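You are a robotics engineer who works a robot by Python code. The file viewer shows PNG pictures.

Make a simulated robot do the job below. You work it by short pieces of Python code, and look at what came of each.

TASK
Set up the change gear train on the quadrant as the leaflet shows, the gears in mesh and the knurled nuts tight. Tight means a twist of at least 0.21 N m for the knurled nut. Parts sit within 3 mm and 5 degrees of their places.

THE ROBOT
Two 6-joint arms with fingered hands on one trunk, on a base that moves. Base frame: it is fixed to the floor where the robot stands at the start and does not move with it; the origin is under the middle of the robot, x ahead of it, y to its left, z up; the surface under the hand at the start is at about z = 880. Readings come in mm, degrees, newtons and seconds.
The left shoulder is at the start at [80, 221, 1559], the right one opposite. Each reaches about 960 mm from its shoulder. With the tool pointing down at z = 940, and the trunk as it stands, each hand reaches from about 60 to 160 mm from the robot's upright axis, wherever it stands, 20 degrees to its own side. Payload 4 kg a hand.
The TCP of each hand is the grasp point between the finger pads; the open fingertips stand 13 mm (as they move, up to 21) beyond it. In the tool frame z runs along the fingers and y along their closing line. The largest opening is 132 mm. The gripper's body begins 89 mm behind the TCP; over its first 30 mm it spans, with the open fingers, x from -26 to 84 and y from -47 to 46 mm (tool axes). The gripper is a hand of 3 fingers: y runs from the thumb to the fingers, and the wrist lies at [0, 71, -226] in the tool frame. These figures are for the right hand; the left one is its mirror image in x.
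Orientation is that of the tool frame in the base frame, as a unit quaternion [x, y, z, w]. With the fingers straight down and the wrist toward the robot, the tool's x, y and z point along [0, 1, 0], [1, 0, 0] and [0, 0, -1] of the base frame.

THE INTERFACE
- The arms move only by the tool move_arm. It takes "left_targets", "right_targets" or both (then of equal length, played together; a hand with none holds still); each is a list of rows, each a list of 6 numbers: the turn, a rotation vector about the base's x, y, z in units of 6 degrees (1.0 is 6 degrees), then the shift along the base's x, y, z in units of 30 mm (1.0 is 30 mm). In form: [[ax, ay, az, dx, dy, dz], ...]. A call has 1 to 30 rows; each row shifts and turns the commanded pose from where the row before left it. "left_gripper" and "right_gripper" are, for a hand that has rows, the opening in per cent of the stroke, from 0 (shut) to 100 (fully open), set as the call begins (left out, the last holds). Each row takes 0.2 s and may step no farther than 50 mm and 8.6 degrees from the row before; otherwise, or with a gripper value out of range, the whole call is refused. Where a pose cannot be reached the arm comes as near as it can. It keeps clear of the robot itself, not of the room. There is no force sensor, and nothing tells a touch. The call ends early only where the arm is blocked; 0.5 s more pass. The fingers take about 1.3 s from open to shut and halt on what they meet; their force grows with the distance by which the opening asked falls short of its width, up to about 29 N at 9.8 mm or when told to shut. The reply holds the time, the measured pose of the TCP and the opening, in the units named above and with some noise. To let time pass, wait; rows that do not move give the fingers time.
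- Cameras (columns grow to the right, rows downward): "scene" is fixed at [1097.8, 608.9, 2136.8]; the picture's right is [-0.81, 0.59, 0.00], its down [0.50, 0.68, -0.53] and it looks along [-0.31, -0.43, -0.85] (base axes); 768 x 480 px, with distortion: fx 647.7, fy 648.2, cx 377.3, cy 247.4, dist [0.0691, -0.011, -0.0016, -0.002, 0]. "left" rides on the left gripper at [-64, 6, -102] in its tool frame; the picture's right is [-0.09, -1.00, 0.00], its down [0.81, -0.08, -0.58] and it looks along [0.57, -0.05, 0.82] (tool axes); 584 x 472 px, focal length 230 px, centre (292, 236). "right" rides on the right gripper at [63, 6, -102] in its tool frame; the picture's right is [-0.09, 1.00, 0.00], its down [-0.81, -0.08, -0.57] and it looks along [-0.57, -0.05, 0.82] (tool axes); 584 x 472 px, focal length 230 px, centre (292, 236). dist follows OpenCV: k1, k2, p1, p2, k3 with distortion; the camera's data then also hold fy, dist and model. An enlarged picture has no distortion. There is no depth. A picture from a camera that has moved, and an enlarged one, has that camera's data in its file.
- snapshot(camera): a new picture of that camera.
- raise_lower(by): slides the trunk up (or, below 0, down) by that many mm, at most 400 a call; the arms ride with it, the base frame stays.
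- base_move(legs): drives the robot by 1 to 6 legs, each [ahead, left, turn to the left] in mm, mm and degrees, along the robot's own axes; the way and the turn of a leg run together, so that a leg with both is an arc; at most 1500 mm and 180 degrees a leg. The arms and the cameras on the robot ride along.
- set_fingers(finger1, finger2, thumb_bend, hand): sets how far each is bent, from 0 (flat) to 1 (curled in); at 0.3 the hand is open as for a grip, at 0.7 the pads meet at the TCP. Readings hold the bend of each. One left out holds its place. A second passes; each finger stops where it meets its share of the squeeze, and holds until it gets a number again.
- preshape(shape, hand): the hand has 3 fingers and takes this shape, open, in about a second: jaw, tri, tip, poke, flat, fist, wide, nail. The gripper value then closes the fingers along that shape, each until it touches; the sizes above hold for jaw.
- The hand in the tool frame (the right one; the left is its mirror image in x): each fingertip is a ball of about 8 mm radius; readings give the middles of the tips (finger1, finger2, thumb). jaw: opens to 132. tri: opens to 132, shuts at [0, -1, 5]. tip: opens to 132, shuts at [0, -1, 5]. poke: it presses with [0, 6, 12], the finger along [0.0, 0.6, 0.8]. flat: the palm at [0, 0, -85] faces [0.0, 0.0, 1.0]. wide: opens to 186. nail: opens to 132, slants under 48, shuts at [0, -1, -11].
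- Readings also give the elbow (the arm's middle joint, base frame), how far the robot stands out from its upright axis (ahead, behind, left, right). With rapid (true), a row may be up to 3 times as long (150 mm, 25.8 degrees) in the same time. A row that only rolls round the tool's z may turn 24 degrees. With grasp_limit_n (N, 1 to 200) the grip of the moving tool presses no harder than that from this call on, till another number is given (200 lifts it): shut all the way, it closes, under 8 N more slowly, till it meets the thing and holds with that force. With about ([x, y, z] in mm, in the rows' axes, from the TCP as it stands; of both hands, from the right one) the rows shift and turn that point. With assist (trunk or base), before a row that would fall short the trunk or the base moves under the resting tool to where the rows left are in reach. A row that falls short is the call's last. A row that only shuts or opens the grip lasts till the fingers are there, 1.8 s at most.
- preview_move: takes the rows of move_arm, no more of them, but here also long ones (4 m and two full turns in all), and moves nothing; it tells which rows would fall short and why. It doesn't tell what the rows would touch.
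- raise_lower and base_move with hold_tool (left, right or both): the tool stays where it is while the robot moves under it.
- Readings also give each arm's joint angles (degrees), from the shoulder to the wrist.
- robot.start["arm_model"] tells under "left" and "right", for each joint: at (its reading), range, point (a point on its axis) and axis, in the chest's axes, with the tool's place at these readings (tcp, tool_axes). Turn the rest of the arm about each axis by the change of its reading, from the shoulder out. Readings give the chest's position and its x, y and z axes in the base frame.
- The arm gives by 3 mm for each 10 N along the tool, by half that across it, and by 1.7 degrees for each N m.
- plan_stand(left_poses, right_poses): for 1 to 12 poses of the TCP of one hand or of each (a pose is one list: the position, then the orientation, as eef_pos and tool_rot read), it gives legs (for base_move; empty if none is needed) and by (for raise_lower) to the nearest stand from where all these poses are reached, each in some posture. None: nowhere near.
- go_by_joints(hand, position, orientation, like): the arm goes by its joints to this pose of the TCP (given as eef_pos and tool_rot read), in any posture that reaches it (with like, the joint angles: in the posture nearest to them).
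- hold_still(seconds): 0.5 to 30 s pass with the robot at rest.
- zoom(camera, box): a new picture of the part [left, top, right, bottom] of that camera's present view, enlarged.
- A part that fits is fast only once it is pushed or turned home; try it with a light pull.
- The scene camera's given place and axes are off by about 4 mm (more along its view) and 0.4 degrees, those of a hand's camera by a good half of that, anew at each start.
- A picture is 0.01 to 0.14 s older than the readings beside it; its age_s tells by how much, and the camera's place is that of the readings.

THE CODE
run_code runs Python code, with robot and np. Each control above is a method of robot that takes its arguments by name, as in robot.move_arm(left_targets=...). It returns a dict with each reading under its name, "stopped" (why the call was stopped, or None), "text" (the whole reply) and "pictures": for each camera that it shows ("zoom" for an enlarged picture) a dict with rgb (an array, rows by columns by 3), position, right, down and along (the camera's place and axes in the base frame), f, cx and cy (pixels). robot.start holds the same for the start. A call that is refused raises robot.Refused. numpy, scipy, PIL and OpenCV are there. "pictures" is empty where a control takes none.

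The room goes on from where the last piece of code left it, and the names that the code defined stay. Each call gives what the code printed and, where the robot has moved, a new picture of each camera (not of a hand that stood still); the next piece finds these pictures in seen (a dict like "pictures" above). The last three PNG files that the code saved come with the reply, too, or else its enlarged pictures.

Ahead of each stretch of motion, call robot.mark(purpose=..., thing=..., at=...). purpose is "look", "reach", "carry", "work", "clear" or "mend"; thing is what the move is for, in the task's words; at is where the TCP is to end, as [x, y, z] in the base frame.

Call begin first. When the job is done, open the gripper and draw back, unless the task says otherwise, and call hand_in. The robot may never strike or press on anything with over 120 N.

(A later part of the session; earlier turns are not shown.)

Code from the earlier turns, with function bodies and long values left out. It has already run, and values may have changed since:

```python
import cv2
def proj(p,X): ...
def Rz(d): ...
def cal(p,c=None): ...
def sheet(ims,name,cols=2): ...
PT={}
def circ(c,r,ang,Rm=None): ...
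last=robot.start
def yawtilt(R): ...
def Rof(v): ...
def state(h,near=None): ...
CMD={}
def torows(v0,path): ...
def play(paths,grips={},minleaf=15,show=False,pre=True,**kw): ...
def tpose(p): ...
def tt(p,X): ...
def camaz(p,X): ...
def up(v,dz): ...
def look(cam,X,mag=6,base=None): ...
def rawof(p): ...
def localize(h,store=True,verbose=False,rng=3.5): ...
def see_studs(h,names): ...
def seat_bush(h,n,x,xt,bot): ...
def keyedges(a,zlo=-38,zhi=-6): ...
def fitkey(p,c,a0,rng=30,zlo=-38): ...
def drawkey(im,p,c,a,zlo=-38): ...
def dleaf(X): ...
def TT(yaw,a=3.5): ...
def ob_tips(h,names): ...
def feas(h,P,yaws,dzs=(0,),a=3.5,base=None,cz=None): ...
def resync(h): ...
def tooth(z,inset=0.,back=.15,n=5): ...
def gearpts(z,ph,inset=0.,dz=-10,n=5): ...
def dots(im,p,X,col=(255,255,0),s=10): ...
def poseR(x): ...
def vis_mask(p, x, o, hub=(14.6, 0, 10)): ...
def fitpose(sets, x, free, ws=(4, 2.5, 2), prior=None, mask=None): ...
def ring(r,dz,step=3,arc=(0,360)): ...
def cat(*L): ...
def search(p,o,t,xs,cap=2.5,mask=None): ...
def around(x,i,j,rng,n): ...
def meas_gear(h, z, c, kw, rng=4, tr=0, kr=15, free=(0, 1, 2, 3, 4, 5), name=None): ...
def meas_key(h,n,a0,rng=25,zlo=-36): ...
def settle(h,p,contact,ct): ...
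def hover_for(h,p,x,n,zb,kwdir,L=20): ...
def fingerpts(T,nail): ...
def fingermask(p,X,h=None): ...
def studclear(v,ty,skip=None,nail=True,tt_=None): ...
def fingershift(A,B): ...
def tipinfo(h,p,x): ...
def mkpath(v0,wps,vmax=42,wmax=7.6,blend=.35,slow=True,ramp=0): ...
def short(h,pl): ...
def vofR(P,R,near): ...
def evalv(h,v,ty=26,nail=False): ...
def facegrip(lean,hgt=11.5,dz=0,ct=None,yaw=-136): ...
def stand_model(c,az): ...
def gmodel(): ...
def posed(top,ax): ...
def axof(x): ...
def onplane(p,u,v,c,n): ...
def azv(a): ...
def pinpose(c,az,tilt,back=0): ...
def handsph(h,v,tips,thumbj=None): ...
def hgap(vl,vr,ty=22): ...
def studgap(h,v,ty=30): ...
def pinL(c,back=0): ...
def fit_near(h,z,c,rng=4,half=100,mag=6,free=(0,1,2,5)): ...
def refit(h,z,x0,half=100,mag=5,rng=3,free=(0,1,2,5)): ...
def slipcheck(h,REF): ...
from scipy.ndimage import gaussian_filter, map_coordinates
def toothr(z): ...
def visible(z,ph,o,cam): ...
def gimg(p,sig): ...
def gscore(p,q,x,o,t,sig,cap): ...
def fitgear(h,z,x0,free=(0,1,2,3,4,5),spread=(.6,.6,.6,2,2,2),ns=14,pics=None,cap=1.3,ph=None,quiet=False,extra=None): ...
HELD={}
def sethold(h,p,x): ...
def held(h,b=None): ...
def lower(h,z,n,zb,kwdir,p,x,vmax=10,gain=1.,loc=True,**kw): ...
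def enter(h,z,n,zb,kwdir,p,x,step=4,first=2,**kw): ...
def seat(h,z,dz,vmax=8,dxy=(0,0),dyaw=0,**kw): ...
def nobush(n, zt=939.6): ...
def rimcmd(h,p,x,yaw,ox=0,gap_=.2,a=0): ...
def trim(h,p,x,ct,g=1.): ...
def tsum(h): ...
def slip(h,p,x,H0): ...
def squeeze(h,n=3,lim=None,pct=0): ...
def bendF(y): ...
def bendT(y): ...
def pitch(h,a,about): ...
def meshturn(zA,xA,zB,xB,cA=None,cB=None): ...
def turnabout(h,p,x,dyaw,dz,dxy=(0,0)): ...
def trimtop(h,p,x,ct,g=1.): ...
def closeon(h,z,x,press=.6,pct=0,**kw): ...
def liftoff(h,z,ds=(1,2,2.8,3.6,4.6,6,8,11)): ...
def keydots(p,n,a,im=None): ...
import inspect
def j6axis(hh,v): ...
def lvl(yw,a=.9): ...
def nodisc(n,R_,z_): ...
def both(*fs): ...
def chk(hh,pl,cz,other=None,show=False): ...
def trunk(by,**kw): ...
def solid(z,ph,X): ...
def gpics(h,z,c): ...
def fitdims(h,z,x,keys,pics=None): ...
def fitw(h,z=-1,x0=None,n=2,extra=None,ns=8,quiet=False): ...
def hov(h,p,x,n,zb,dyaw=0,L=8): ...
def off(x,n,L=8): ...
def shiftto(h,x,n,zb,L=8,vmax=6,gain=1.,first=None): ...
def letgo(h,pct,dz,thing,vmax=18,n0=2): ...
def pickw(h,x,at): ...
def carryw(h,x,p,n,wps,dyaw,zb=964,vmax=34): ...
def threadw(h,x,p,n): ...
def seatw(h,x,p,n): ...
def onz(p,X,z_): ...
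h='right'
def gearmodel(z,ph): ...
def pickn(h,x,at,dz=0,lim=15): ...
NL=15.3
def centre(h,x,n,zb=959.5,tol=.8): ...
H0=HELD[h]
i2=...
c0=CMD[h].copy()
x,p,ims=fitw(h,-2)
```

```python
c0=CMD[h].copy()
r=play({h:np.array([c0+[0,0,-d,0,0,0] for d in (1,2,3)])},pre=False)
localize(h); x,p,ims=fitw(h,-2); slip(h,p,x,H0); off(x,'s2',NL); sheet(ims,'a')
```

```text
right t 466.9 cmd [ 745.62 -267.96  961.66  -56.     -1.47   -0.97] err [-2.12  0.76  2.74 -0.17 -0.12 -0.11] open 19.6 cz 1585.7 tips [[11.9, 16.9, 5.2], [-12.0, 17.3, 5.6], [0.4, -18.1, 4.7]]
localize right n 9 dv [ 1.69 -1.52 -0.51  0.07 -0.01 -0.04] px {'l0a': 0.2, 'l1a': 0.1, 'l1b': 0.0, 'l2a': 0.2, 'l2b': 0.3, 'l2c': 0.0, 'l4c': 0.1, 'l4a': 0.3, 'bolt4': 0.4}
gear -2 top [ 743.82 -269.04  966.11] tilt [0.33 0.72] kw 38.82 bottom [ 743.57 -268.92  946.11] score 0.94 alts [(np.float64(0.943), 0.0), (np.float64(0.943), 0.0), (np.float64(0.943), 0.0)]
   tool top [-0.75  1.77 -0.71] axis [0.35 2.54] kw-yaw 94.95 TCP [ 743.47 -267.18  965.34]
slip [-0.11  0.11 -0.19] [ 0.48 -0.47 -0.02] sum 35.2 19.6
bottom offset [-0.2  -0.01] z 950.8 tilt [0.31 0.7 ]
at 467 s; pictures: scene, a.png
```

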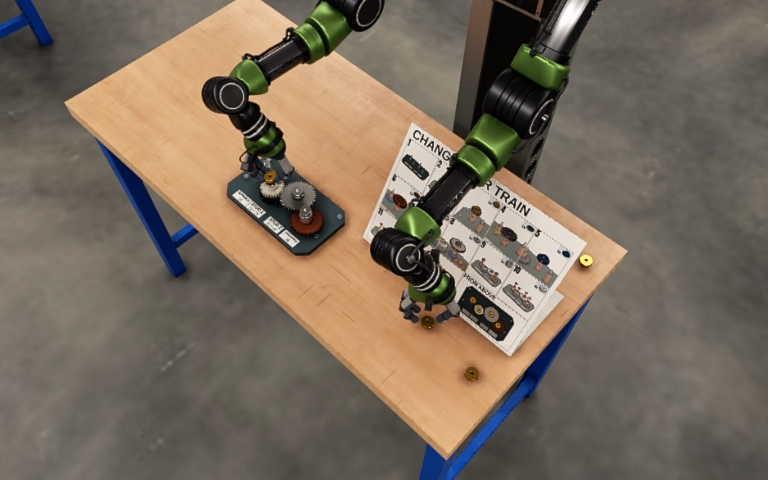

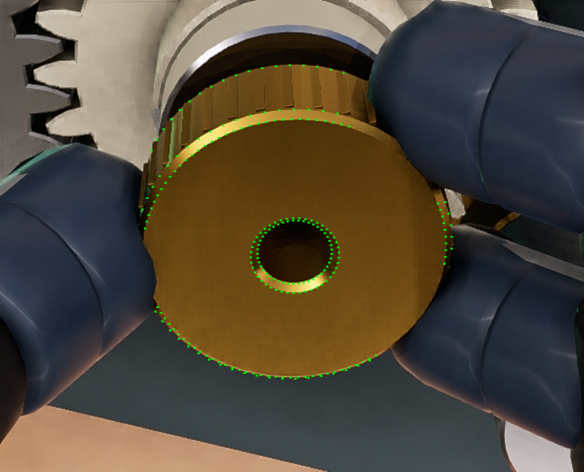

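```python
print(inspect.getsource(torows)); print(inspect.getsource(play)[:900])
def orbit(h,p,axis,dyaw,dz=0,step=8.):
    P,R=tpose(p); e=CMD[h][:3]-P; n=int(np.ceil(abs(dyaw)/step+.6)); w=np.ones(n); w[0]=.6; w[-1]=.6; out=[]
    for f in np.cumsum(w)/w.sum():
        D=Rz(dyaw*f); a=np.r_[axis[:2],P[2]]; Pn=a+D@(P-a); t=(D@np.r_[CMD[h][4:],0])[:2]
        out.append(np.r_[Pn+e+[0,0,dz*f],CMD[h][3]+dyaw*f,t])
    return np.array(out)
sethold(h,p,x); H0=HELD[h]
pl=orbit(h,p,PT['s2'],-98); short(h,pl)
robot.mark(purpose='work',thing='knurled nut',at=[float(a) for a in pl[-1,:3]])
r=play({h:pl})
localize(h); x,p,ims=fitw(h,-2); slip(h,p,x,H0); off(x,'s2',NL); sheet(ims,'a')
```

```text
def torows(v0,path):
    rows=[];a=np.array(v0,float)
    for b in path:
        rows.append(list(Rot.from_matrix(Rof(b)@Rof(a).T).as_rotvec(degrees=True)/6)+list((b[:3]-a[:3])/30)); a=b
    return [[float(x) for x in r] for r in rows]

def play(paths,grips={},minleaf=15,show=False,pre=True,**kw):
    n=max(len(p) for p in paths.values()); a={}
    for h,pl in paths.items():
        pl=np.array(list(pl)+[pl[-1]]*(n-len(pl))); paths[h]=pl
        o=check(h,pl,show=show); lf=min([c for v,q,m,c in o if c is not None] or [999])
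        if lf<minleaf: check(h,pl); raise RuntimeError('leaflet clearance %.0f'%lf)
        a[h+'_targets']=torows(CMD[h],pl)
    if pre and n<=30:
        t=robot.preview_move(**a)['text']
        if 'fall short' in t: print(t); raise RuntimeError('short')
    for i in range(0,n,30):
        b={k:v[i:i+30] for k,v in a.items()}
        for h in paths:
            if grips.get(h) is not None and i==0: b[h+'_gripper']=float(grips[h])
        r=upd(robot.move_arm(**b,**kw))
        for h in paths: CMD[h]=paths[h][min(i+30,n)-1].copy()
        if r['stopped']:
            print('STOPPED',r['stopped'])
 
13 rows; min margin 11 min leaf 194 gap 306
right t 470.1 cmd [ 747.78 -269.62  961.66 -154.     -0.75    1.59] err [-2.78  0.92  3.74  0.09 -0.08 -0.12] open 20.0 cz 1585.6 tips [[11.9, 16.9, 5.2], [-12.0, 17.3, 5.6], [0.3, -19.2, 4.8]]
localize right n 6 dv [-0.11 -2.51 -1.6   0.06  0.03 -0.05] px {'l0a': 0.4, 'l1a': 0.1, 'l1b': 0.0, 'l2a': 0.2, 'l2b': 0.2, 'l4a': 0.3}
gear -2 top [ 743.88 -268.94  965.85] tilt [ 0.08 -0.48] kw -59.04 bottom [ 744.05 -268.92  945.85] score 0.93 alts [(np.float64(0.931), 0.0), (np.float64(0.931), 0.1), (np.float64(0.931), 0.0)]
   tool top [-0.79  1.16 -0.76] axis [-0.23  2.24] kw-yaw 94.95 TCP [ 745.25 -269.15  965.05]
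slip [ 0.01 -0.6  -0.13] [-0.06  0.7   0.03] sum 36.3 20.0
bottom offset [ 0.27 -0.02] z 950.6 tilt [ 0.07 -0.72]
at 470 s; pictures: scene, right, a.png
```

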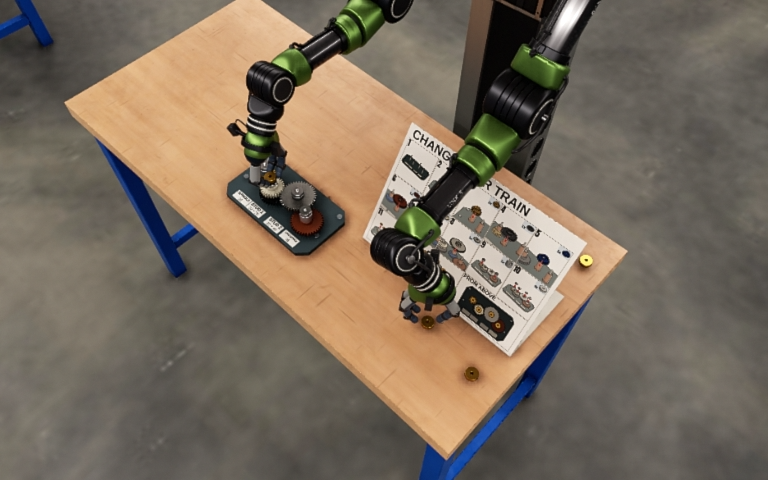

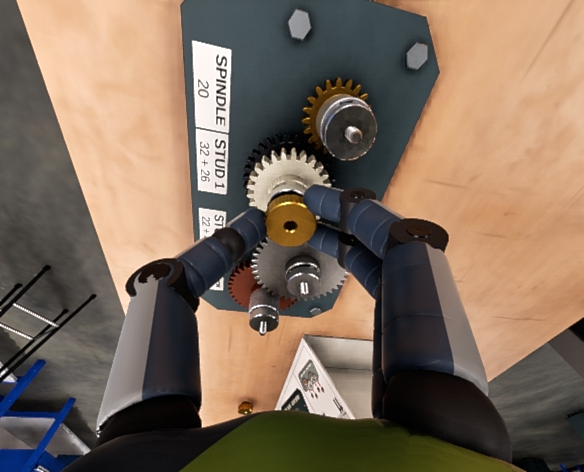

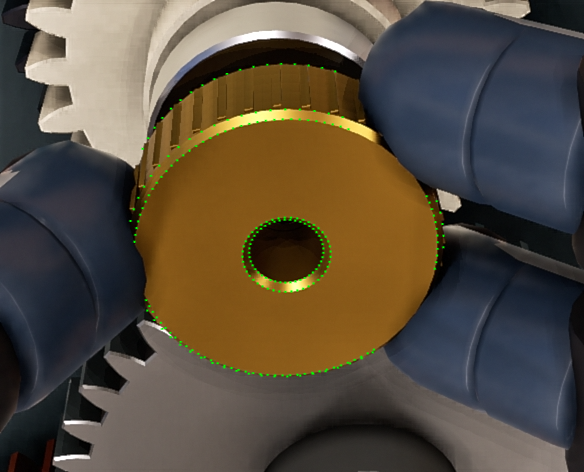

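```python
def rollpath(v0,yaw1,step):
    d=yaw1-v0[3]; n=int(np.ceil(abs(d)/step+.8)); w=np.ones(n); w[0]=.6; w[-1]=.6; P=np.tile(v0,(n,1)); P[:,3]=v0[3]+d*np.cumsum(w)/w.sum(); return P
def nutz(h,n,z0,quiet=False):
    localize(h); x,p,ims=fitgear(h,-2,np.r_[PT[n][:2],z0,0,0,0],free=(0,1,2),spread=(.4,.4,.8,0,0,0),ns=6,quiet=True)
    o=cal(p)['position']; d=x[:3]-o; t=((PT[n][:2]-o[:2])@d[:2])/(d[:2]@d[:2]); za=o[2]+t*d[2]
    print('NUT',n,'top %.2f on-axis %.2f'%(x[2],za),'off',(x[:2]-PT[n][:2]).round(2),'tool',tt(p,x[:3]).round(2),'TCP-CMD',(tpose(p)[0]-CMD[h][:3]).round(2),'dyaw %.2f'%((yawtilt(tpose(p)[1])[0]-CMD[h][3]+180)%360-180))
    return x,p,ims
v0=np.r_[PT['s2'][:2]+[2.1,-.7],963.6,CMD[h][3],0,0]
pl=np.r_[[CMD[h]],[v0],rollpath(v0,-47,17)]; short(h,pl)
r=play({h:pl},{h:26.5})
x,p,ims=nutz(h,'s2',965.8); sheet(ims,'a')
```

```text
10 rows; min margin 5 min leaf 198 gap 306
right t 473.6 cmd [ 745.92 -269.65  963.6   -47.      0.      0.  ] err [-4.22  1.75  2.    0.07  0.17  0.19] open 34.7 cz 1585.6 tips [[11.0, 25.3, 4.7], [-12.0, 25.3, 3.9], [-0.5, -26.7, 3.6]]
localize right n 7 dv [ 0.41  0.01 -0.4   0.01 -0.01  0.04] px {'l0a': 0.1, 'l1a': 0.2, 'l1b': 0.1, 'l2a': 0.1, 'l2b': 0.1, 'l2c': 0.1, 'l4c': 0.2}
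NUT s2 top 965.91 on-axis 965.95 off [ 0.02 -0.07] tool [-0.2   0.88 -0.46] TCP-CMD [-2.53  1.41  1.85] dyaw 0.01
at 474 s; pictures: scene, right, a.png
```

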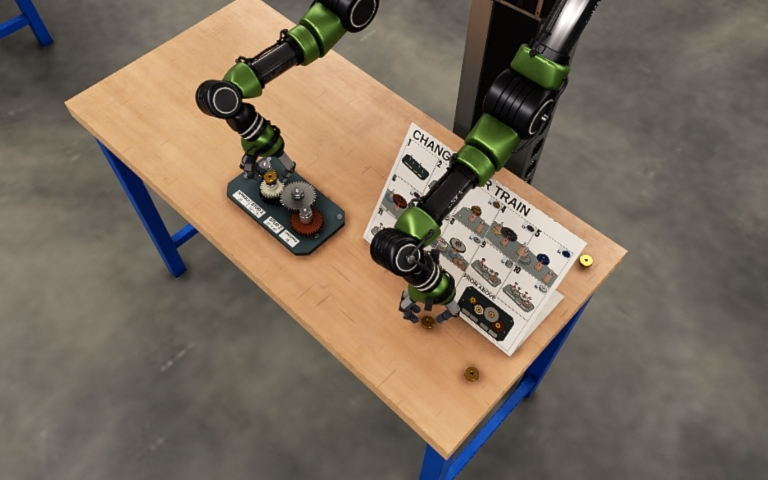

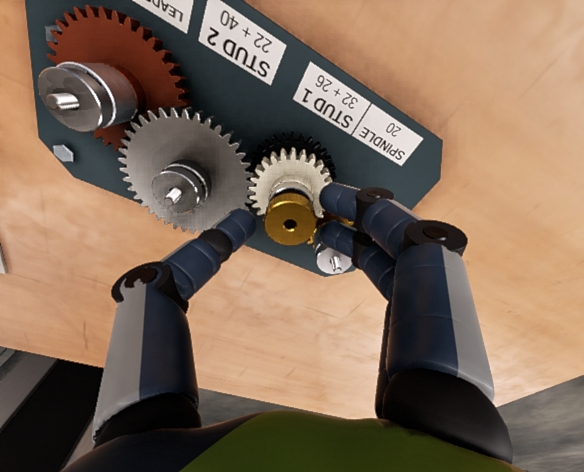

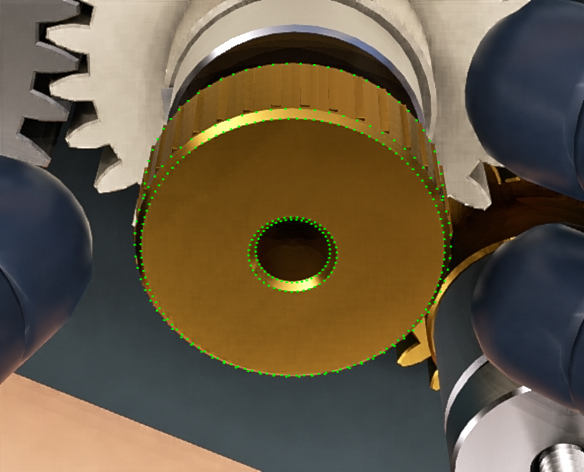

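```python
def stroke(h,yaw1,lim=15,dz=-.3,step=12.):
    v0=up(CMD[h],dz); pl=np.r_[[CMD[h]],[v0],rollpath(v0,yaw1,step)]
    return play({h:pl},{h:0},pre=False,grasp_limit_n=lim)
def back(h,yaw0,d=(0,0,0),pct=26.5,step=17.,lift=0):
    v0=CMD[h]+np.r_[d,0,0,0]; v0[4:]=0; same=np.allclose(v0,CMD[h]) and not lift
    rp=rollpath(up(v0,lift),yaw0,step)
    pl=np.r_[[CMD[h]],rp] if same else np.r_[[CMD[h]],[up(v0,lift)],rp]
    if lift: pl=np.r_[pl,[up(rp[-1],-lift)]]
    return play({h:pl},{h:pct},pre=False)
r=stroke(h,-158,dz=-1.2)
x,p,ims=nutz(h,'s2',965.6)
r=back(h,-47,d=(.2,-.4,.9))
x,p,i2=nutz(h,'s2',965.6); sheet(ims+i2,'a')
```

```text
right t 477.3 cmd [ 745.92 -269.65  962.4  -158.      0.      0.  ] err [-2.62  2.95  2.4   0.02  0.32 -0.35] open 19.2 cz 1583.3 tips [[12.1, 16.7, 4.8], [-12.1, 16.4, 4.8], [-0.6, -19.1, 3.5]]
localize right n 6 dv [-0.64 -1.05 -1.04  0.03 -0.01 -0.03] px {'l0a': 0.2, 'l1a': 0.3, 'l1b': 0.2, 'l2a': 0.1, 'l2b': 0.1, 'l4a': 0.4}
NUT s2 top 965.65 on-axis 965.75 off [-0.05  0.05] tool [ 0.31  0.99 -0.6 ] TCP-CMD [-1.34  1.41  2.66] dyaw -0.12
right t 480.7 cmd [ 746.12 -270.05  963.3   -47.      0.      0.  ] err [-4.52 -0.85  0.9   0.07  0.08 -0.21] open 36.5 cz 1585.1 tips [[12.2, 25.4, 4.4], [-12.2, 24.2, 4.9], [-0.5, -26.3, 3.9]]
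localize right n 7 dv [ 0.88  0.04 -0.7   0.01 -0.02  0.09] px {'l0a': 0.3, 'l1a': 0.2, 'l1b': 0.1, 'l2a': 0.2, 'l2b': 0.2, 'l2c': 0.1, 'l4c': 0.3}
NUT s2 top 965.91 on-axis 965.62 off [0.19 0.04] tool [ 1.45  0.66 -1.43] TCP-CMD [-3.62  0.63  1.17] dyaw 0.07
at 481 s; pictures: scene, a.png
```

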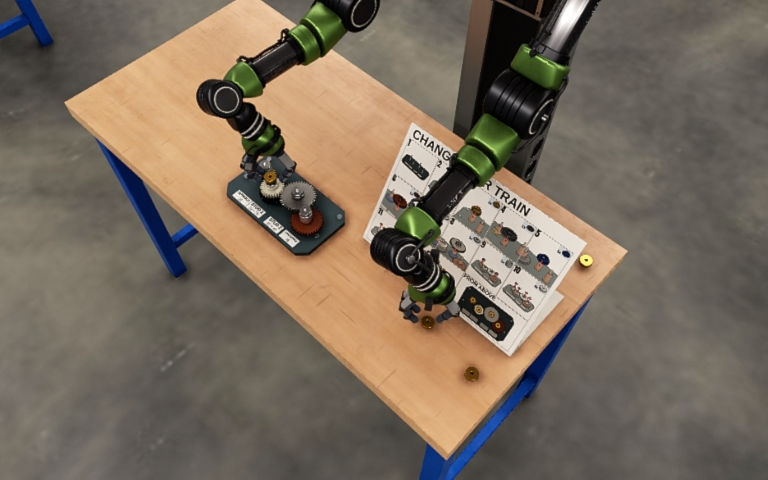

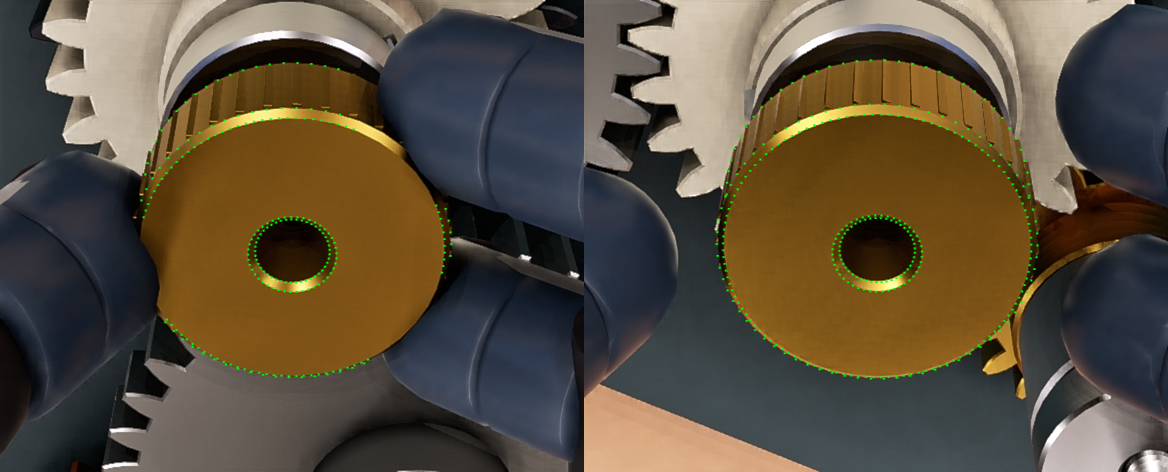

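```python
def nutz(h,n,z0,quiet=False):
    import io,contextlib
    with contextlib.redirect_stdout(io.StringIO()): localize(h)
    x,p,ims=fitgear(h,-2,np.r_[PT[n][:2],z0,0,0,0],free=(0,1,2),spread=(.4,.4,.8,0,0,0),ns=6,quiet=True)
    o=cal(p)['position']; d=x[:3]-o; t=((PT[n][:2]-o[:2])@d[:2])/(d[:2]@d[:2]); za=o[2]+t*d[2]
    print('NUT',n,'top %.2f on-axis %.2f'%(x[2],za),'off',(x[:2]-PT[n][:2]).round(2),'tool',tt(p,x[:3]).round(2),'TCP-CMD',(tpose(p)[0]-CMD[h][:3]).round(2),'dyaw %.2f'%((yawtilt(tpose(p)[1])[0]-CMD[h][3]+180)%360-180),'ribs %.1f q%.1f'%ribs(p,x))
    x[2]=(za*2+x[2])/3
    return x,p,ims
def ribs(p,x,N=36):
    # direction (mod pitch) of the knurl's ribs, in the base frame
    q=cal(p); a0=camaz(p,x[:3]); a=a0+np.arange(-30,30,.25); g=p['rgb'].astype(float).sum(2); pr=0
    for dz in (-1.5,-2.5,-4,-5.5,-7):
        uv=proj(q,circ(x[:3]+[0,0,dz],14,a)); pr=pr+map_coordinates(g,[uv[:,1],uv[:,0]],order=1,mode='nearest')
    e=np.abs(np.gradient(pr)); e=np.minimum(e,np.percentile(e,97)); e-=e.mean(); c=(e*np.exp(1j*np.radians(a*N))).sum()
    return (np.degrees(np.angle(c))/N)%(360/N),abs(c)/np.sqrt((e*e).sum())
import io,contextlib
def quiet(f,*a,**k):
    with contextlib.redirect_stdout(io.StringIO()): r=f(*a,**k)
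    if isinstance(r,dict) and r.get('stopped'): raise RuntimeError(r['stopped'])
    return r
def rundown(h,n,z,N,yaws,lim=15,lift=0,dfirst=(0,0,0),zt=-.5,pct=26.5):
    ims=[]; errs=[]
    for i in range(N):
        quiet(stroke,h,yaws[1],lim=lim,dz=-.3)
        x,p,i_=nutz(h,n,z-.3); e1=x[:2]-tpose(p)[0][:2]
        quiet(back,h,yaws[0],d=dfirst,lift=lift,pct=pct); dfirst=(0,0,0)
        x,p,i2=nutz(h,n,z-.3); e0=x[:2]-tpose(p)[0][:2]; dzz=zt-tt(p,x[:3])[2]
        d=np.r_[(e0+e1)/2*.6,dzz*.6]
        if np.linalg.norm(d[:2])>.45 or abs(d[2])>.35: dfirst=np.clip(d,-1,1)
        print('   stroke',i,'t',last['time_s'],'drop %.2f'%(z-x[2]),'next trim',np.round(dfirst,2)); z=x[2]; ims=i_+i2
    return x,p,ims,dfirst
x,p,ims,dn=rundown(h,'s2',965.7,6,(-47,-158),dfirst=(.6,.3,.2)); sheet(ims,'a')
```

```text
NUT s2 top 965.18 on-axis 965.04 off [-0.05 -0.11] tool [ 0.93 -0.1  -0.86] TCP-CMD [-2.79  1.82  1.33] dyaw 0.07 ribs 5.8 q6.0
NUT s2 top 965.64 on-axis 965.40 off [ 0.2  -0.01] tool [-0.33  0.6  -0.36] TCP-CMD [-2.88  1.45  2.09] dyaw 0.07 ribs 5.8 q5.7
   stroke 0 t 488.0 drop 0.22 next trim [ 0.18 -0.45 -0.18]
NUT s2 top 964.83 on-axis 964.90 off [0.22 0.11] tool [-0.38  1.08  0.24] TCP-CMD [-1.55  0.97  2.17] dyaw 0.31 ribs 4.2 q5.7
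NUT s2 top 965.26 on-axis 965.02 off [0.15 0.06] tool [-0.29 -0.02 -0.84] TCP-CMD [-2.71  1.49  1.7 ] dyaw 0.18 ribs 3.5 q6.0
   stroke 1 t 495.6 drop 0.38 next trim [0 0 0]
NUT s2 top 964.63 on-axis 964.57 off [0.14 0.  ] tool [-0.24  0.02 -0.66] TCP-CMD [-2.84  1.04  1.55] dyaw 0.10 ribs 2.3 q5.8
NUT s2 top 964.97 on-axis 964.76 off [0.11 0.08] tool [-0.39  0.78  0.29] TCP-CMD [-3.22  2.16  2.84] dyaw 0.27 ribs 2.6 q4.0
   stroke 2 t 502.9 drop 0.27 next trim [ 0.04 -0.19 -0.56]
NUT s2 top 964.10 on-axis 964.17 off [-0.06  0.03] tool [-0.26  0.95  0.29] TCP-CMD [-2.16  1.39  2.28] dyaw 0.13 ribs 0.9 q5.3
NUT s2 top 964.56 on-axis 964.50 off [ 0.06 -0.01] tool [-1.24 -0.23 -1.01] TCP-CMD [-2.   2.1  2. ] dyaw 0.31 ribs 2.0 q5.0
   stroke 3 t 510.5 drop 0.31 next trim [-0.61 -0.24  0.28]
NUT s2 top 963.78 on-axis 964.10 off [0.   0.22] tool [-1.51 -0.21 -0.62] TCP-CMD [-2.75  0.18  1.9 ] dyaw 0.09 ribs 2.9 q5.1
NUT s2 top 964.27 on-axis 964.12 off [0.05 0.09] tool [ 0.67 -0.61 -0.69] TCP-CMD [-2.53  0.86  2.04] dyaw 0.32 ribs 3.3 q5.7
   stroke 4 t 517.6 drop 0.35 next trim [-0.09  0.71  0.05]
NUT s2 top 963.66 on-axis 963.67 off [0.05 0.01] tool [ 0.09 -0.23 -0.83] TCP-CMD [-2.7   1.69  1.59] dyaw 0.34 ribs 5.8 q5.8
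NUT s2 top 964.00 on-axis 963.88 off [0.08 0.02] tool [ 0.05  0.04 -0.19] TCP-CMD [-2.4   0.97  2.53] dyaw 0.35 ribs 4.9 q5.8
   stroke 5 t 525.1 drop 0.25 next trim [0 0 0]
at 525 s; pictures: scene, a.png
```

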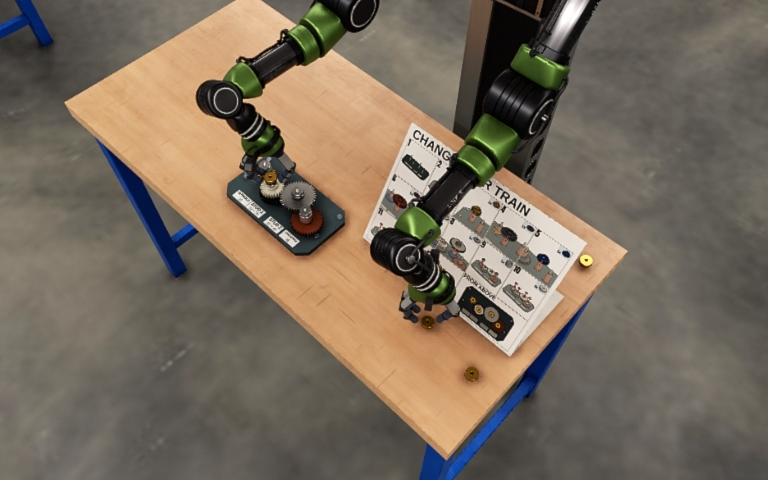

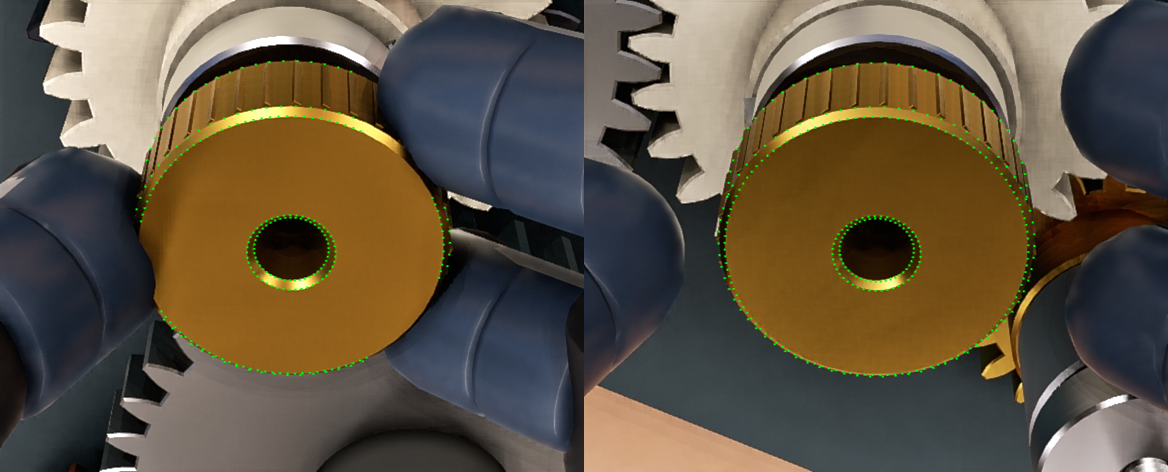

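```python
def cyc(h,n,z,y1,y0,lim=200,lift=0,d=(0,0,0),pct=26.5,doback=True,dz=-.3):
    quiet(stroke,h,y1,lim=lim,dz=dz); print('end: open',last[h+'_opening'],last[h+'_fingertips'],'state err',(state(h,CMD[h][3])-CMD[h]).round(2))
    x,p,i1=nutz(h,n,z-.3)
    if not doback: return x,p,i1
    quiet(back,h,y0,d=d,lift=lift,pct=pct); x,p,i2=nutz(h,n,z-.3); return x,p,i1+i2
x,p,ims=cyc(h,'s2',963.9,-152,-47); sheet(ims,'a')
```

```text
end: open 21.2 [[11.8, 15.8, 4.3], [-11.9, 14.8, 5.1], [0.3, -18.7, 2.7]] state err [-2.25  1.41  0.51  0.25  0.2  -0.12]
NUT s2 top 963.48 on-axis 963.44 off [0.11 0.02] tool [-0.06  0.69 -0.65] TCP-CMD [-1.67  1.25  1.84] dyaw 0.21 ribs 0.8 q6.0
NUT s2 top 963.62 on-axis 963.60 off [ 0.06 -0.05] tool [ 0.12  1.67 -0.48] TCP-CMD [-3.6   2.04  2.15] dyaw 0.38 ribs 0.7 q5.9
at 532 s; pictures: scene, a.png
```

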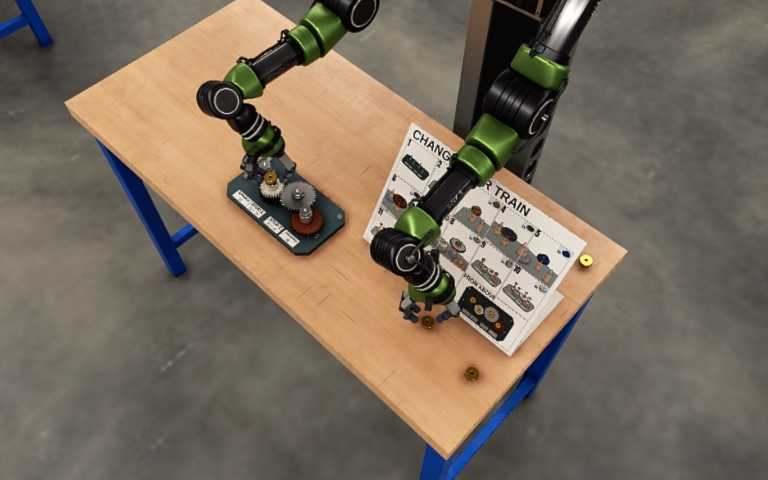

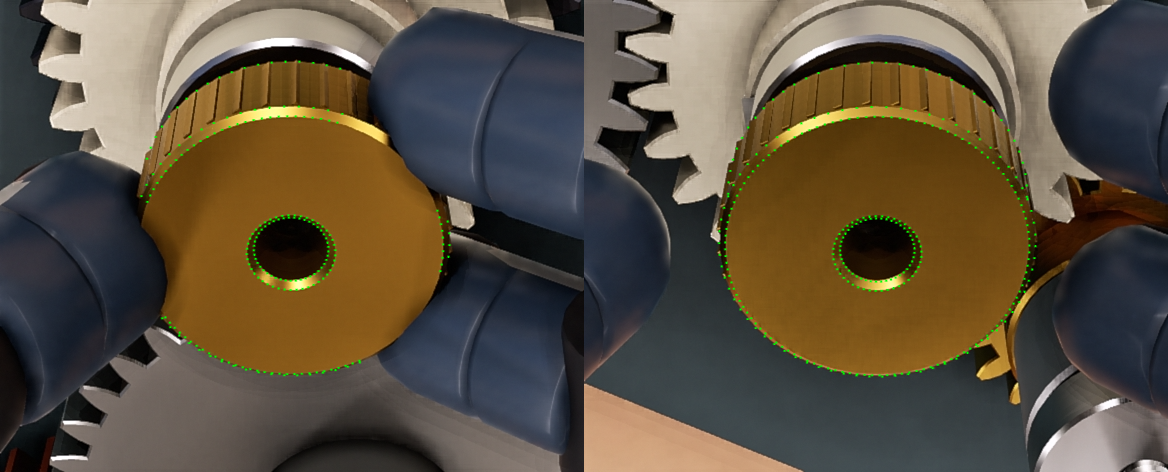

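```python
def nutz(h,n,z0):
    global LASTN
    with contextlib.redirect_stdout(io.StringIO()): localize(h)
    x,p,ims=fitgear(h,-2,np.r_[PT[n][:2],z0,0,0,0],free=(0,1,2),spread=(.4,.4,.8,0,0,0),ns=6,quiet=True)
    o=cal(p)['position']; d=x[:3]-o; t=((PT[n][:2]-o[:2])@d[:2])/(d[:2]@d[:2]); za=o[2]+t*d[2]; rb=ribs(p,x); dy=(yawtilt(tpose(p)[1])[0]-CMD[h][3]+180)%360-180
    print('NUT',n,'top %.2f on-axis %.2f'%(x[2],za),'off',(x[:2]-PT[n][:2]).round(2),'tool',tt(p,x[:3]).round(2),'TCP-CMD',(tpose(p)[0]-CMD[h][:3]).round(2),'dyaw %.2f'%dy,'ribs %.1f q%.1f'%rb)
    LASTN=dict(za=za,rib=rb[0],dy=dy,tool=tt(p,x[:3]),e=x[:2]-tpose(p)[0][:2]); x[2]=(za*2+x[2])/3
    return x,p,ims
def until_seat(h,n,z,rib,y0,y1,N=5,lift=0,pct=26.5,d=(0,0,0),zt=-1.3,lim=200):
    for i in range(N):
        ang=CMD[h][3]-y1
        quiet(stroke,h,y1,lim=lim); print('end: open',last[h+'_opening'],last[h+'_fingertips'],'state err',(state(h,CMD[h][3])-CMD[h]).round(2))
        x,p,ims=nutz(h,n,z-.3); e1=LASTN['e']; dp=(LASTN['rib']-rib+ang+5)%10-5; print('   phase off full turn %.1f'%dp,'drop %.2f'%(z-x[2]))
        if abs(dp)>2.2 or z-x[2]<.1: return x,p,ims,True
        quiet(back,h,y0,d=d,lift=lift,pct=pct); d=(0,0,0); x,p,i2=nutz(h,n,z-.3); print('   back drop %.2f'%(z-x[2])); z=x[2]; rib=LASTN['rib']
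        dd=np.r_[(LASTN['e']+e1)/2*.5,(zt-LASTN['tool'][2])*.6]
        if np.linalg.norm(dd[:2])>.5 or abs(dd[2])>.4: d=np.clip(dd,-1,1)
    return x,p,ims+i2,False
x,p,ims,seated=until_seat(h,'s2',963.6,.7,-47,-152,N=4,d=(.3,-.3,-.6)); print(seated); sheet(ims,'a')
```

```text
end: open 19.2 [[12.3, 16.3, 4.7], [-12.1, 16.0, 4.9], [-0.3, -17.5, 4.3]] state err [-1.05  2.91  0.31  0.56  0.18 -0.37]
NUT s2 top 963.24 on-axis 963.19 off [ 0.07 -0.01] tool [ 0.32  1.62 -0.65] TCP-CMD [-1.08  2.01  1.91] dyaw 0.56 ribs 5.7 q5.8
   phase off full turn 0.0 drop 0.39
NUT s2 top 963.57 on-axis 963.17 off [0.21 0.13] tool [ 0.52 -0.16 -0.7 ] TCP-CMD [-2.78  0.92  2.78] dyaw 0.45 ribs 6.0 q4.2
   back drop 0.29
end: open 22.6 [[11.8, 16.6, 4.3], [-11.4, 14.6, 3.9], [-0.6, -18.7, 2.4]] state err [-2.75  4.01  2.21  0.66 -0.04  0.16]
NUT s2 top 962.81 on-axis 962.50 off [ 0.18 -0.13] tool [ 1.31  0.87 -0.89] TCP-CMD [-2.41  2.7   2.13] dyaw 0.55 ribs 0.3 q5.4
   phase off full turn -0.7 drop 0.70
NUT s2 top 963.32 on-axis 962.90 off [0.2  0.17] tool [ 0.61 -0.45 -0.2 ] TCP-CMD [-2.66  0.69  3.32] dyaw 0.17 ribs 0.4 q4.4
   back drop 0.27
end: open 21.3 [[11.3, 16.0, 4.1], [-12.2, 13.3, 3.6], [0.0, -20.6, 3.1]] state err [-4.35  2.81  2.11  0.56  0.    0.  ]
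NUT s2 top 962.35 on-axis 962.52 off [-0.02  0.11] tool [ 0.48 -0.41 -0.97] TCP-CMD [-3.34  1.6   1.89] dyaw 0.46 ribs 9.3 q5.3
   phase off full turn 3.9 drop 0.57
True
at 550 s; pictures: scene, right, a.png
```

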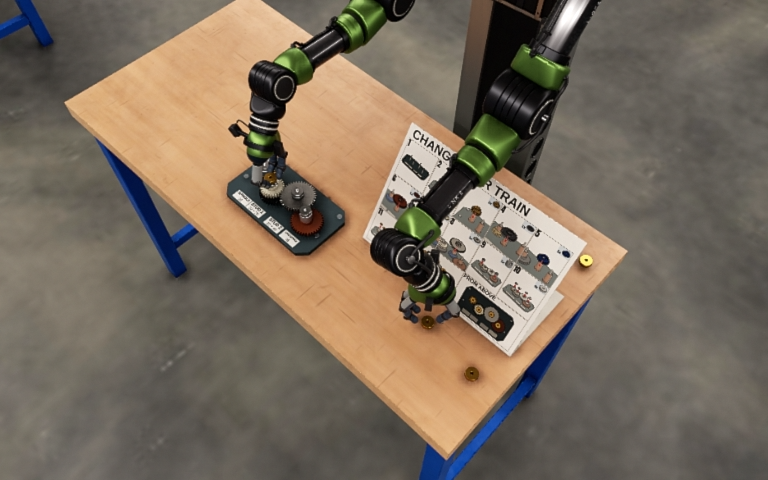

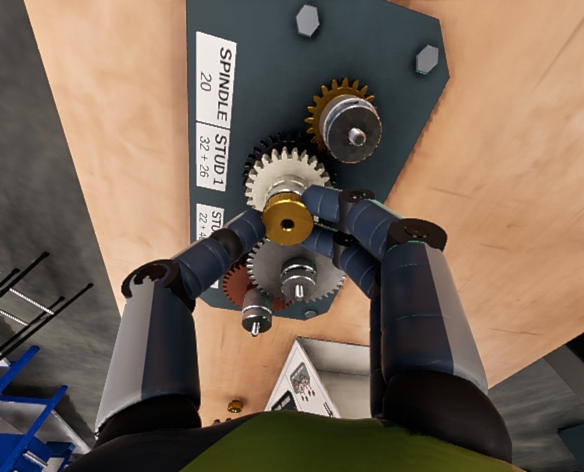

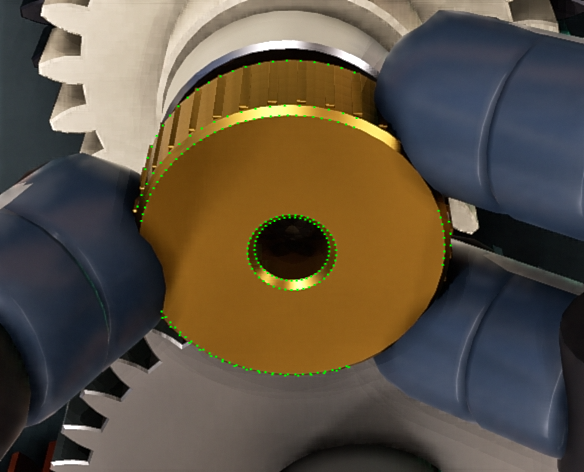

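```python
quiet(back,h,-97,d=(0.2,-.4,-.6)); x,p,i0=nutz(h,'s2',962.5); rb=LASTN['rib']
quiet(stroke,h,-152,lim=200,dz=0,step=8); print('end: open',last[h+'_opening'],last[h+'_fingertips'],'state err',(state(h,CMD[h][3])-CMD[h]).round(2))
x,p,ims=nutz(h,'s2',962.5); print('rib change',(LASTN['rib']-rb+5)%10-5); sheet(i0+ims,'a')
```

```text
NUT s2 top 962.40 on-axis 962.54 off [-0.08  0.06] tool [-0.26 -1.09 -1.46] TCP-CMD [-2.87  0.61  2.05] dyaw 0.47 ribs 8.6 q5.6
end: open 22.9 [[12.0, 14.2, 4.2], [-12.0, 13.7, 4.8], [0.3, -20.4, 2.0]] state err [-3.75  1.21  2.41  0.66 -0.16 -0.04]
NUT s2 top 962.45 on-axis 962.34 off [ 0.1  -0.04] tool [-0.29 -0.97 -1.99] TCP-CMD [-3.53  0.91  1.57] dyaw 0.58 ribs 6.9 q6.2
rib change -1.7000438986346023
at 556 s; pictures: scene, a.png
```

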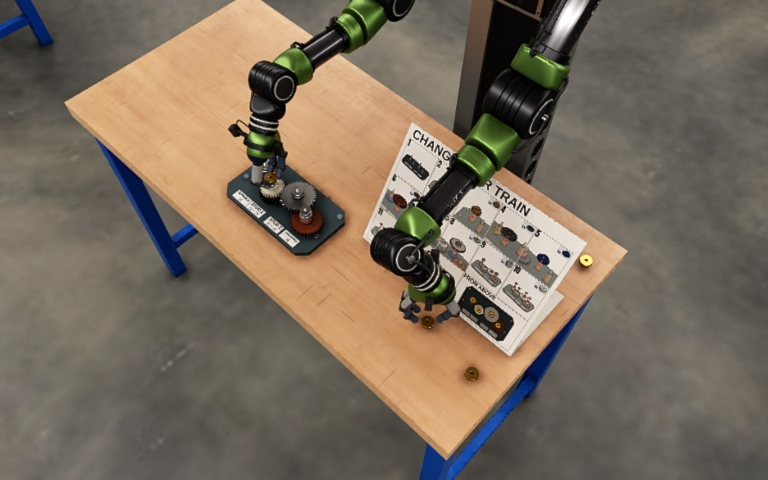

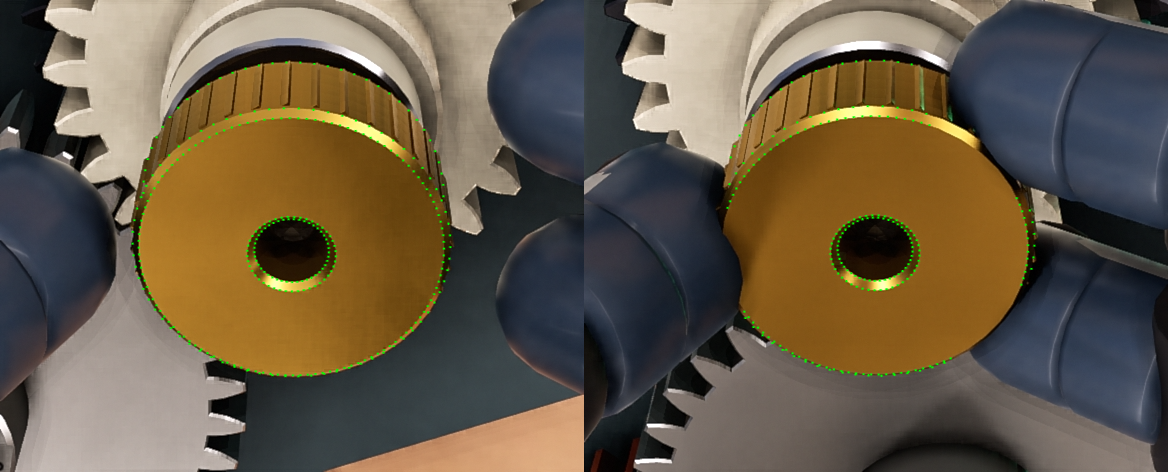

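```python
from scipy.ndimage import gaussian_filter
def topview(h,x,n=4,res=.08,Rm=13.):
    acc=0
    for i in range(n):
        p=look(h,x[:3]); q=cal(p); g=np.arange(-Rm,Rm+1e-6,res); X,Y=np.meshgrid(g,g); uv=proj(q,np.c_[x[0]+X.ravel(),x[1]+Y.ravel(),np.full(X.size,x[2])])
        im=p['rgb'].astype(float); acc=acc+map_coordinates(im[...,0]+im[...,1],[uv[:,1],uv[:,0]],order=1).reshape(X.shape)
    rr=np.hypot(X,Y); m=(rr>4.6)&(rr<12.4)&fingermask(p,np.c_[x[0]+X.ravel(),x[1]+Y.ravel(),np.full(X.size,x[2]+.5)]).reshape(X.shape)
    L=np.log(acc/n+5); lp=gaussian_filter(L*m,10)/np.maximum(gaussian_filter(m*1.,10),1e-3); T=gaussian_filter((L-lp)*m,1.2)*m
    return T,m
xf,p,_=fitgear(h,-2,np.r_[x[:3],0,0,0],free=(0,1,2),ns=6,quiet=True)
T1,m1=topview(h,xf); T2,m2=topview(h,xf)
print(np.corrcoef(T1[m1],T2[m1])[0,1],T1[m1].std())
def show(T): return cv2.resize(np.repeat(np.clip(128+T/.012*128,0,255)[...,None],3,2).astype(np.uint8),None,fx=1.7,fy=1.7)
def enh(im):
    g=np.log(im[...,:2].astype(float).sum(2)+5); T=gaussian_filter(g-gaussian_filter(g,8),1.2); return np.repeat(np.clip(128+T/.012*128,0,255)[...,None],3,2).astype(np.uint8)
sheet([show(T1),show(T2),enh(i0[0]),enh(ims[0])],'a')
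```

```text
0.9854950795937144 0.008953459636007523
at 556 s; pictures: a.png
```

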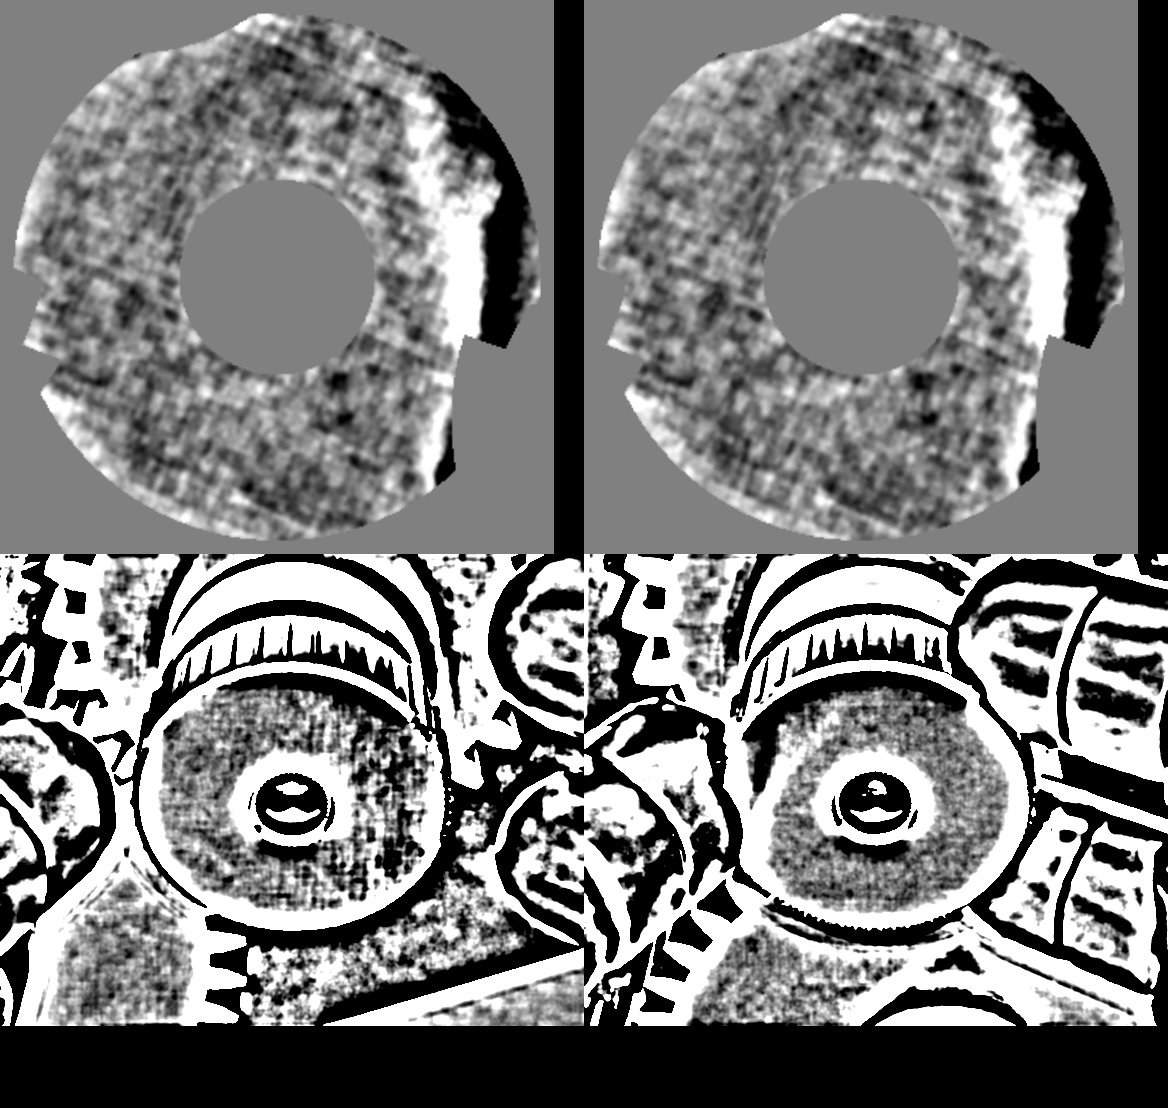

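```python
x,p0,i0=nutz(h,'s2',962.5); rb=LASTN['rib']
r=play({h:np.array([CMD[h]+[0,0,0,-3,0,0],CMD[h]+[0,0,0,-6,0,0]])},pre=False)
x,p,ims=nutz(h,'s2',962.5); print('rib change',(LASTN['rib']-rb+5)%10-5); sheet(i0+ims,'a')
```

```text
NUT s2 top 962.43 on-axis 962.33 off [ 0.1  -0.03] tool [-0.3  -0.97 -1.97] TCP-CMD [-3.53  0.91  1.57] dyaw 0.58 ribs 6.9 q6.3
right t 556.7 cmd [ 746.75 -270.61  958.89 -158.      0.      0.  ] err [-3.75  1.21  2.41  0.59  0.32  0.06] open 22.9 cz 1585.1 tips [[12.0, 14.2, 4.2], [-12.0, 13.7, 4.8], [0.3, -20.4, 2.0]]
NUT s2 top 962.39 on-axis 962.64 off [-0.05  0.16] tool [-0.43 -1.03 -1.82] TCP-CMD [-3.77  1.04  1.68] dyaw 0.57 ribs 1.1 q6.4
rib change 4.1828356317252595
at 557 s; pictures: scene, right, a.png
```

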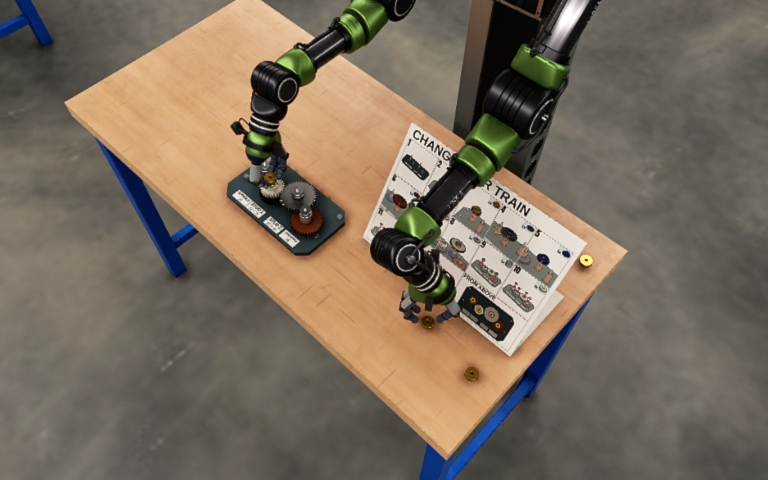

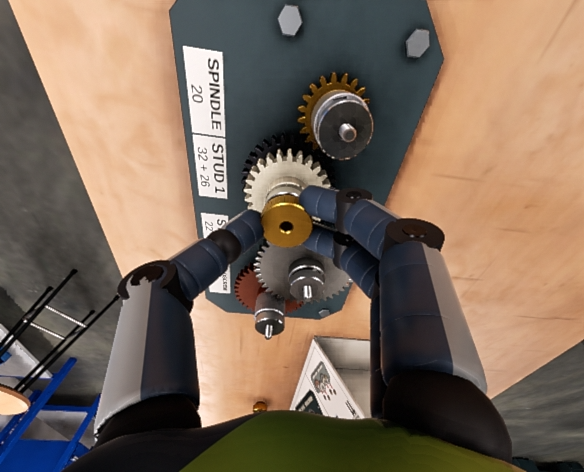

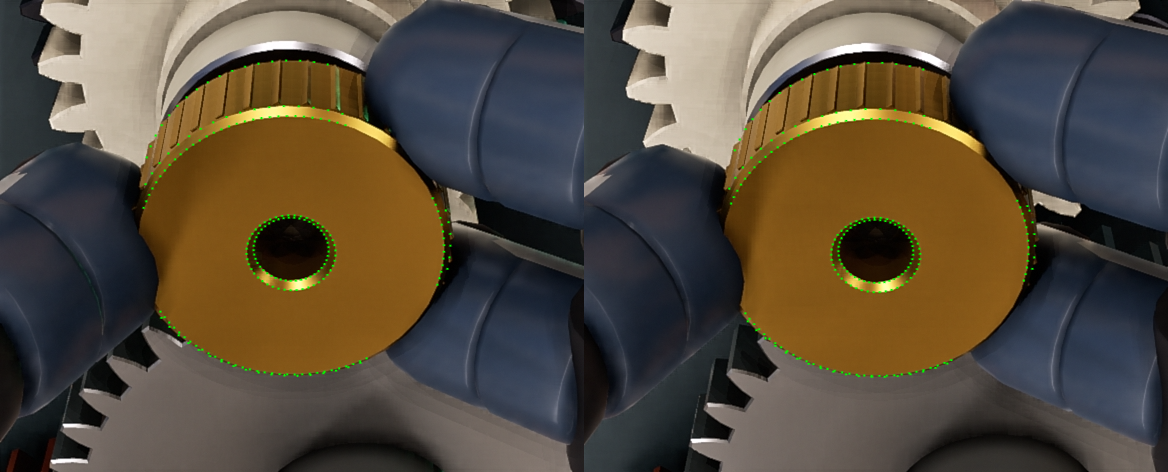

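```python
def orbitpath(v0,yaw1,c,step=8.):
    # turn about the tool point c=(x,y)
    d=yaw1-v0[3]; n=int(np.ceil(abs(d)/step+.6)); w=np.ones(n); w[0]=.6; w[-1]=.6; P=np.tile(v0,(n,1)); P[:,3]=v0[3]+d*np.cumsum(w)/w.sum()
    for q in P: q[:2]=v0[:2]+(Rof(v0)@np.r_[c,0])[:2]-(Rof(q)@np.r_[c,0])[:2]
    return P
def hard(h,n,z,y1,c=(0,1.3),chk_=6,trim=True,zt=-1.4):
    x,p,i0=nutz(h,n,z); v0=CMD[h].copy(); pre=[]
    if trim:
        P,R=tpose(p); d=np.r_[PT[n][:2],z]-(P+R@np.r_[c,zt]); d=np.clip(d*.8,-2,2); print('trim',d.round(2))
        if np.abs(d).max()>.5: v0[:3]+=d; quiet(play,{h:np.array([v0])},pre=False)
    quiet(play,{h:np.r_[[v0],orbitpath(v0,y1+chk_,c)]},{h:0},pre=False,grasp_limit_n=200); print('end: open',last[h+'_opening'],last[h+'_fingertips'])
    x,p,i1=nutz(h,n,z-.2); rb=LASTN['rib']
    quiet(play,{h:orbitpath(CMD[h],y1,c,4)},pre=False)
    x,p,i2=nutz(h,n,z-.2); dr=(LASTN['rib']-rb+chk_/2+5)%10-5-chk_/2; print('nut followed %.1f of %d'%(-dr,chk_)); return x,p,i1+i2,-dr
quiet(back,h,-60,d=(.3,-.3,0))
x,p,ims,fol=hard(h,'s2',962.4,-158); sheet(ims,'a')
```

```text
NUT s2 top 962.64 on-axis 962.59 off [ 0.06 -0.07] tool [ 0.34 -0.74 -1.56] TCP-CMD [-3.08  1.08  2.18] dyaw 0.47 ribs 0.5 q5.9
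trim [-0.64  1.6  -0.06]
end: open 20.1 [[11.6, 15.2, 5.2], [-11.3, 15.1, 4.9], [0.5, -19.5, 2.9]]
NUT s2 top 962.02 on-axis 962.23 off [-0.04  0.13] tool [-1.69  0.76 -1.72] TCP-CMD [-2.95 -0.12  1.46] dyaw 0.58 ribs 2.3 q6.1
NUT s2 top 962.03 on-axis 962.02 off [0.08 0.02] tool [-1.6   0.56 -1.9 ] TCP-CMD [-3.22 -0.25  1.3 ] dyaw 0.65 ribs 6.4 q6.3
nut followed 5.9 of 6
at 566 s; pictures: scene, a.png
```

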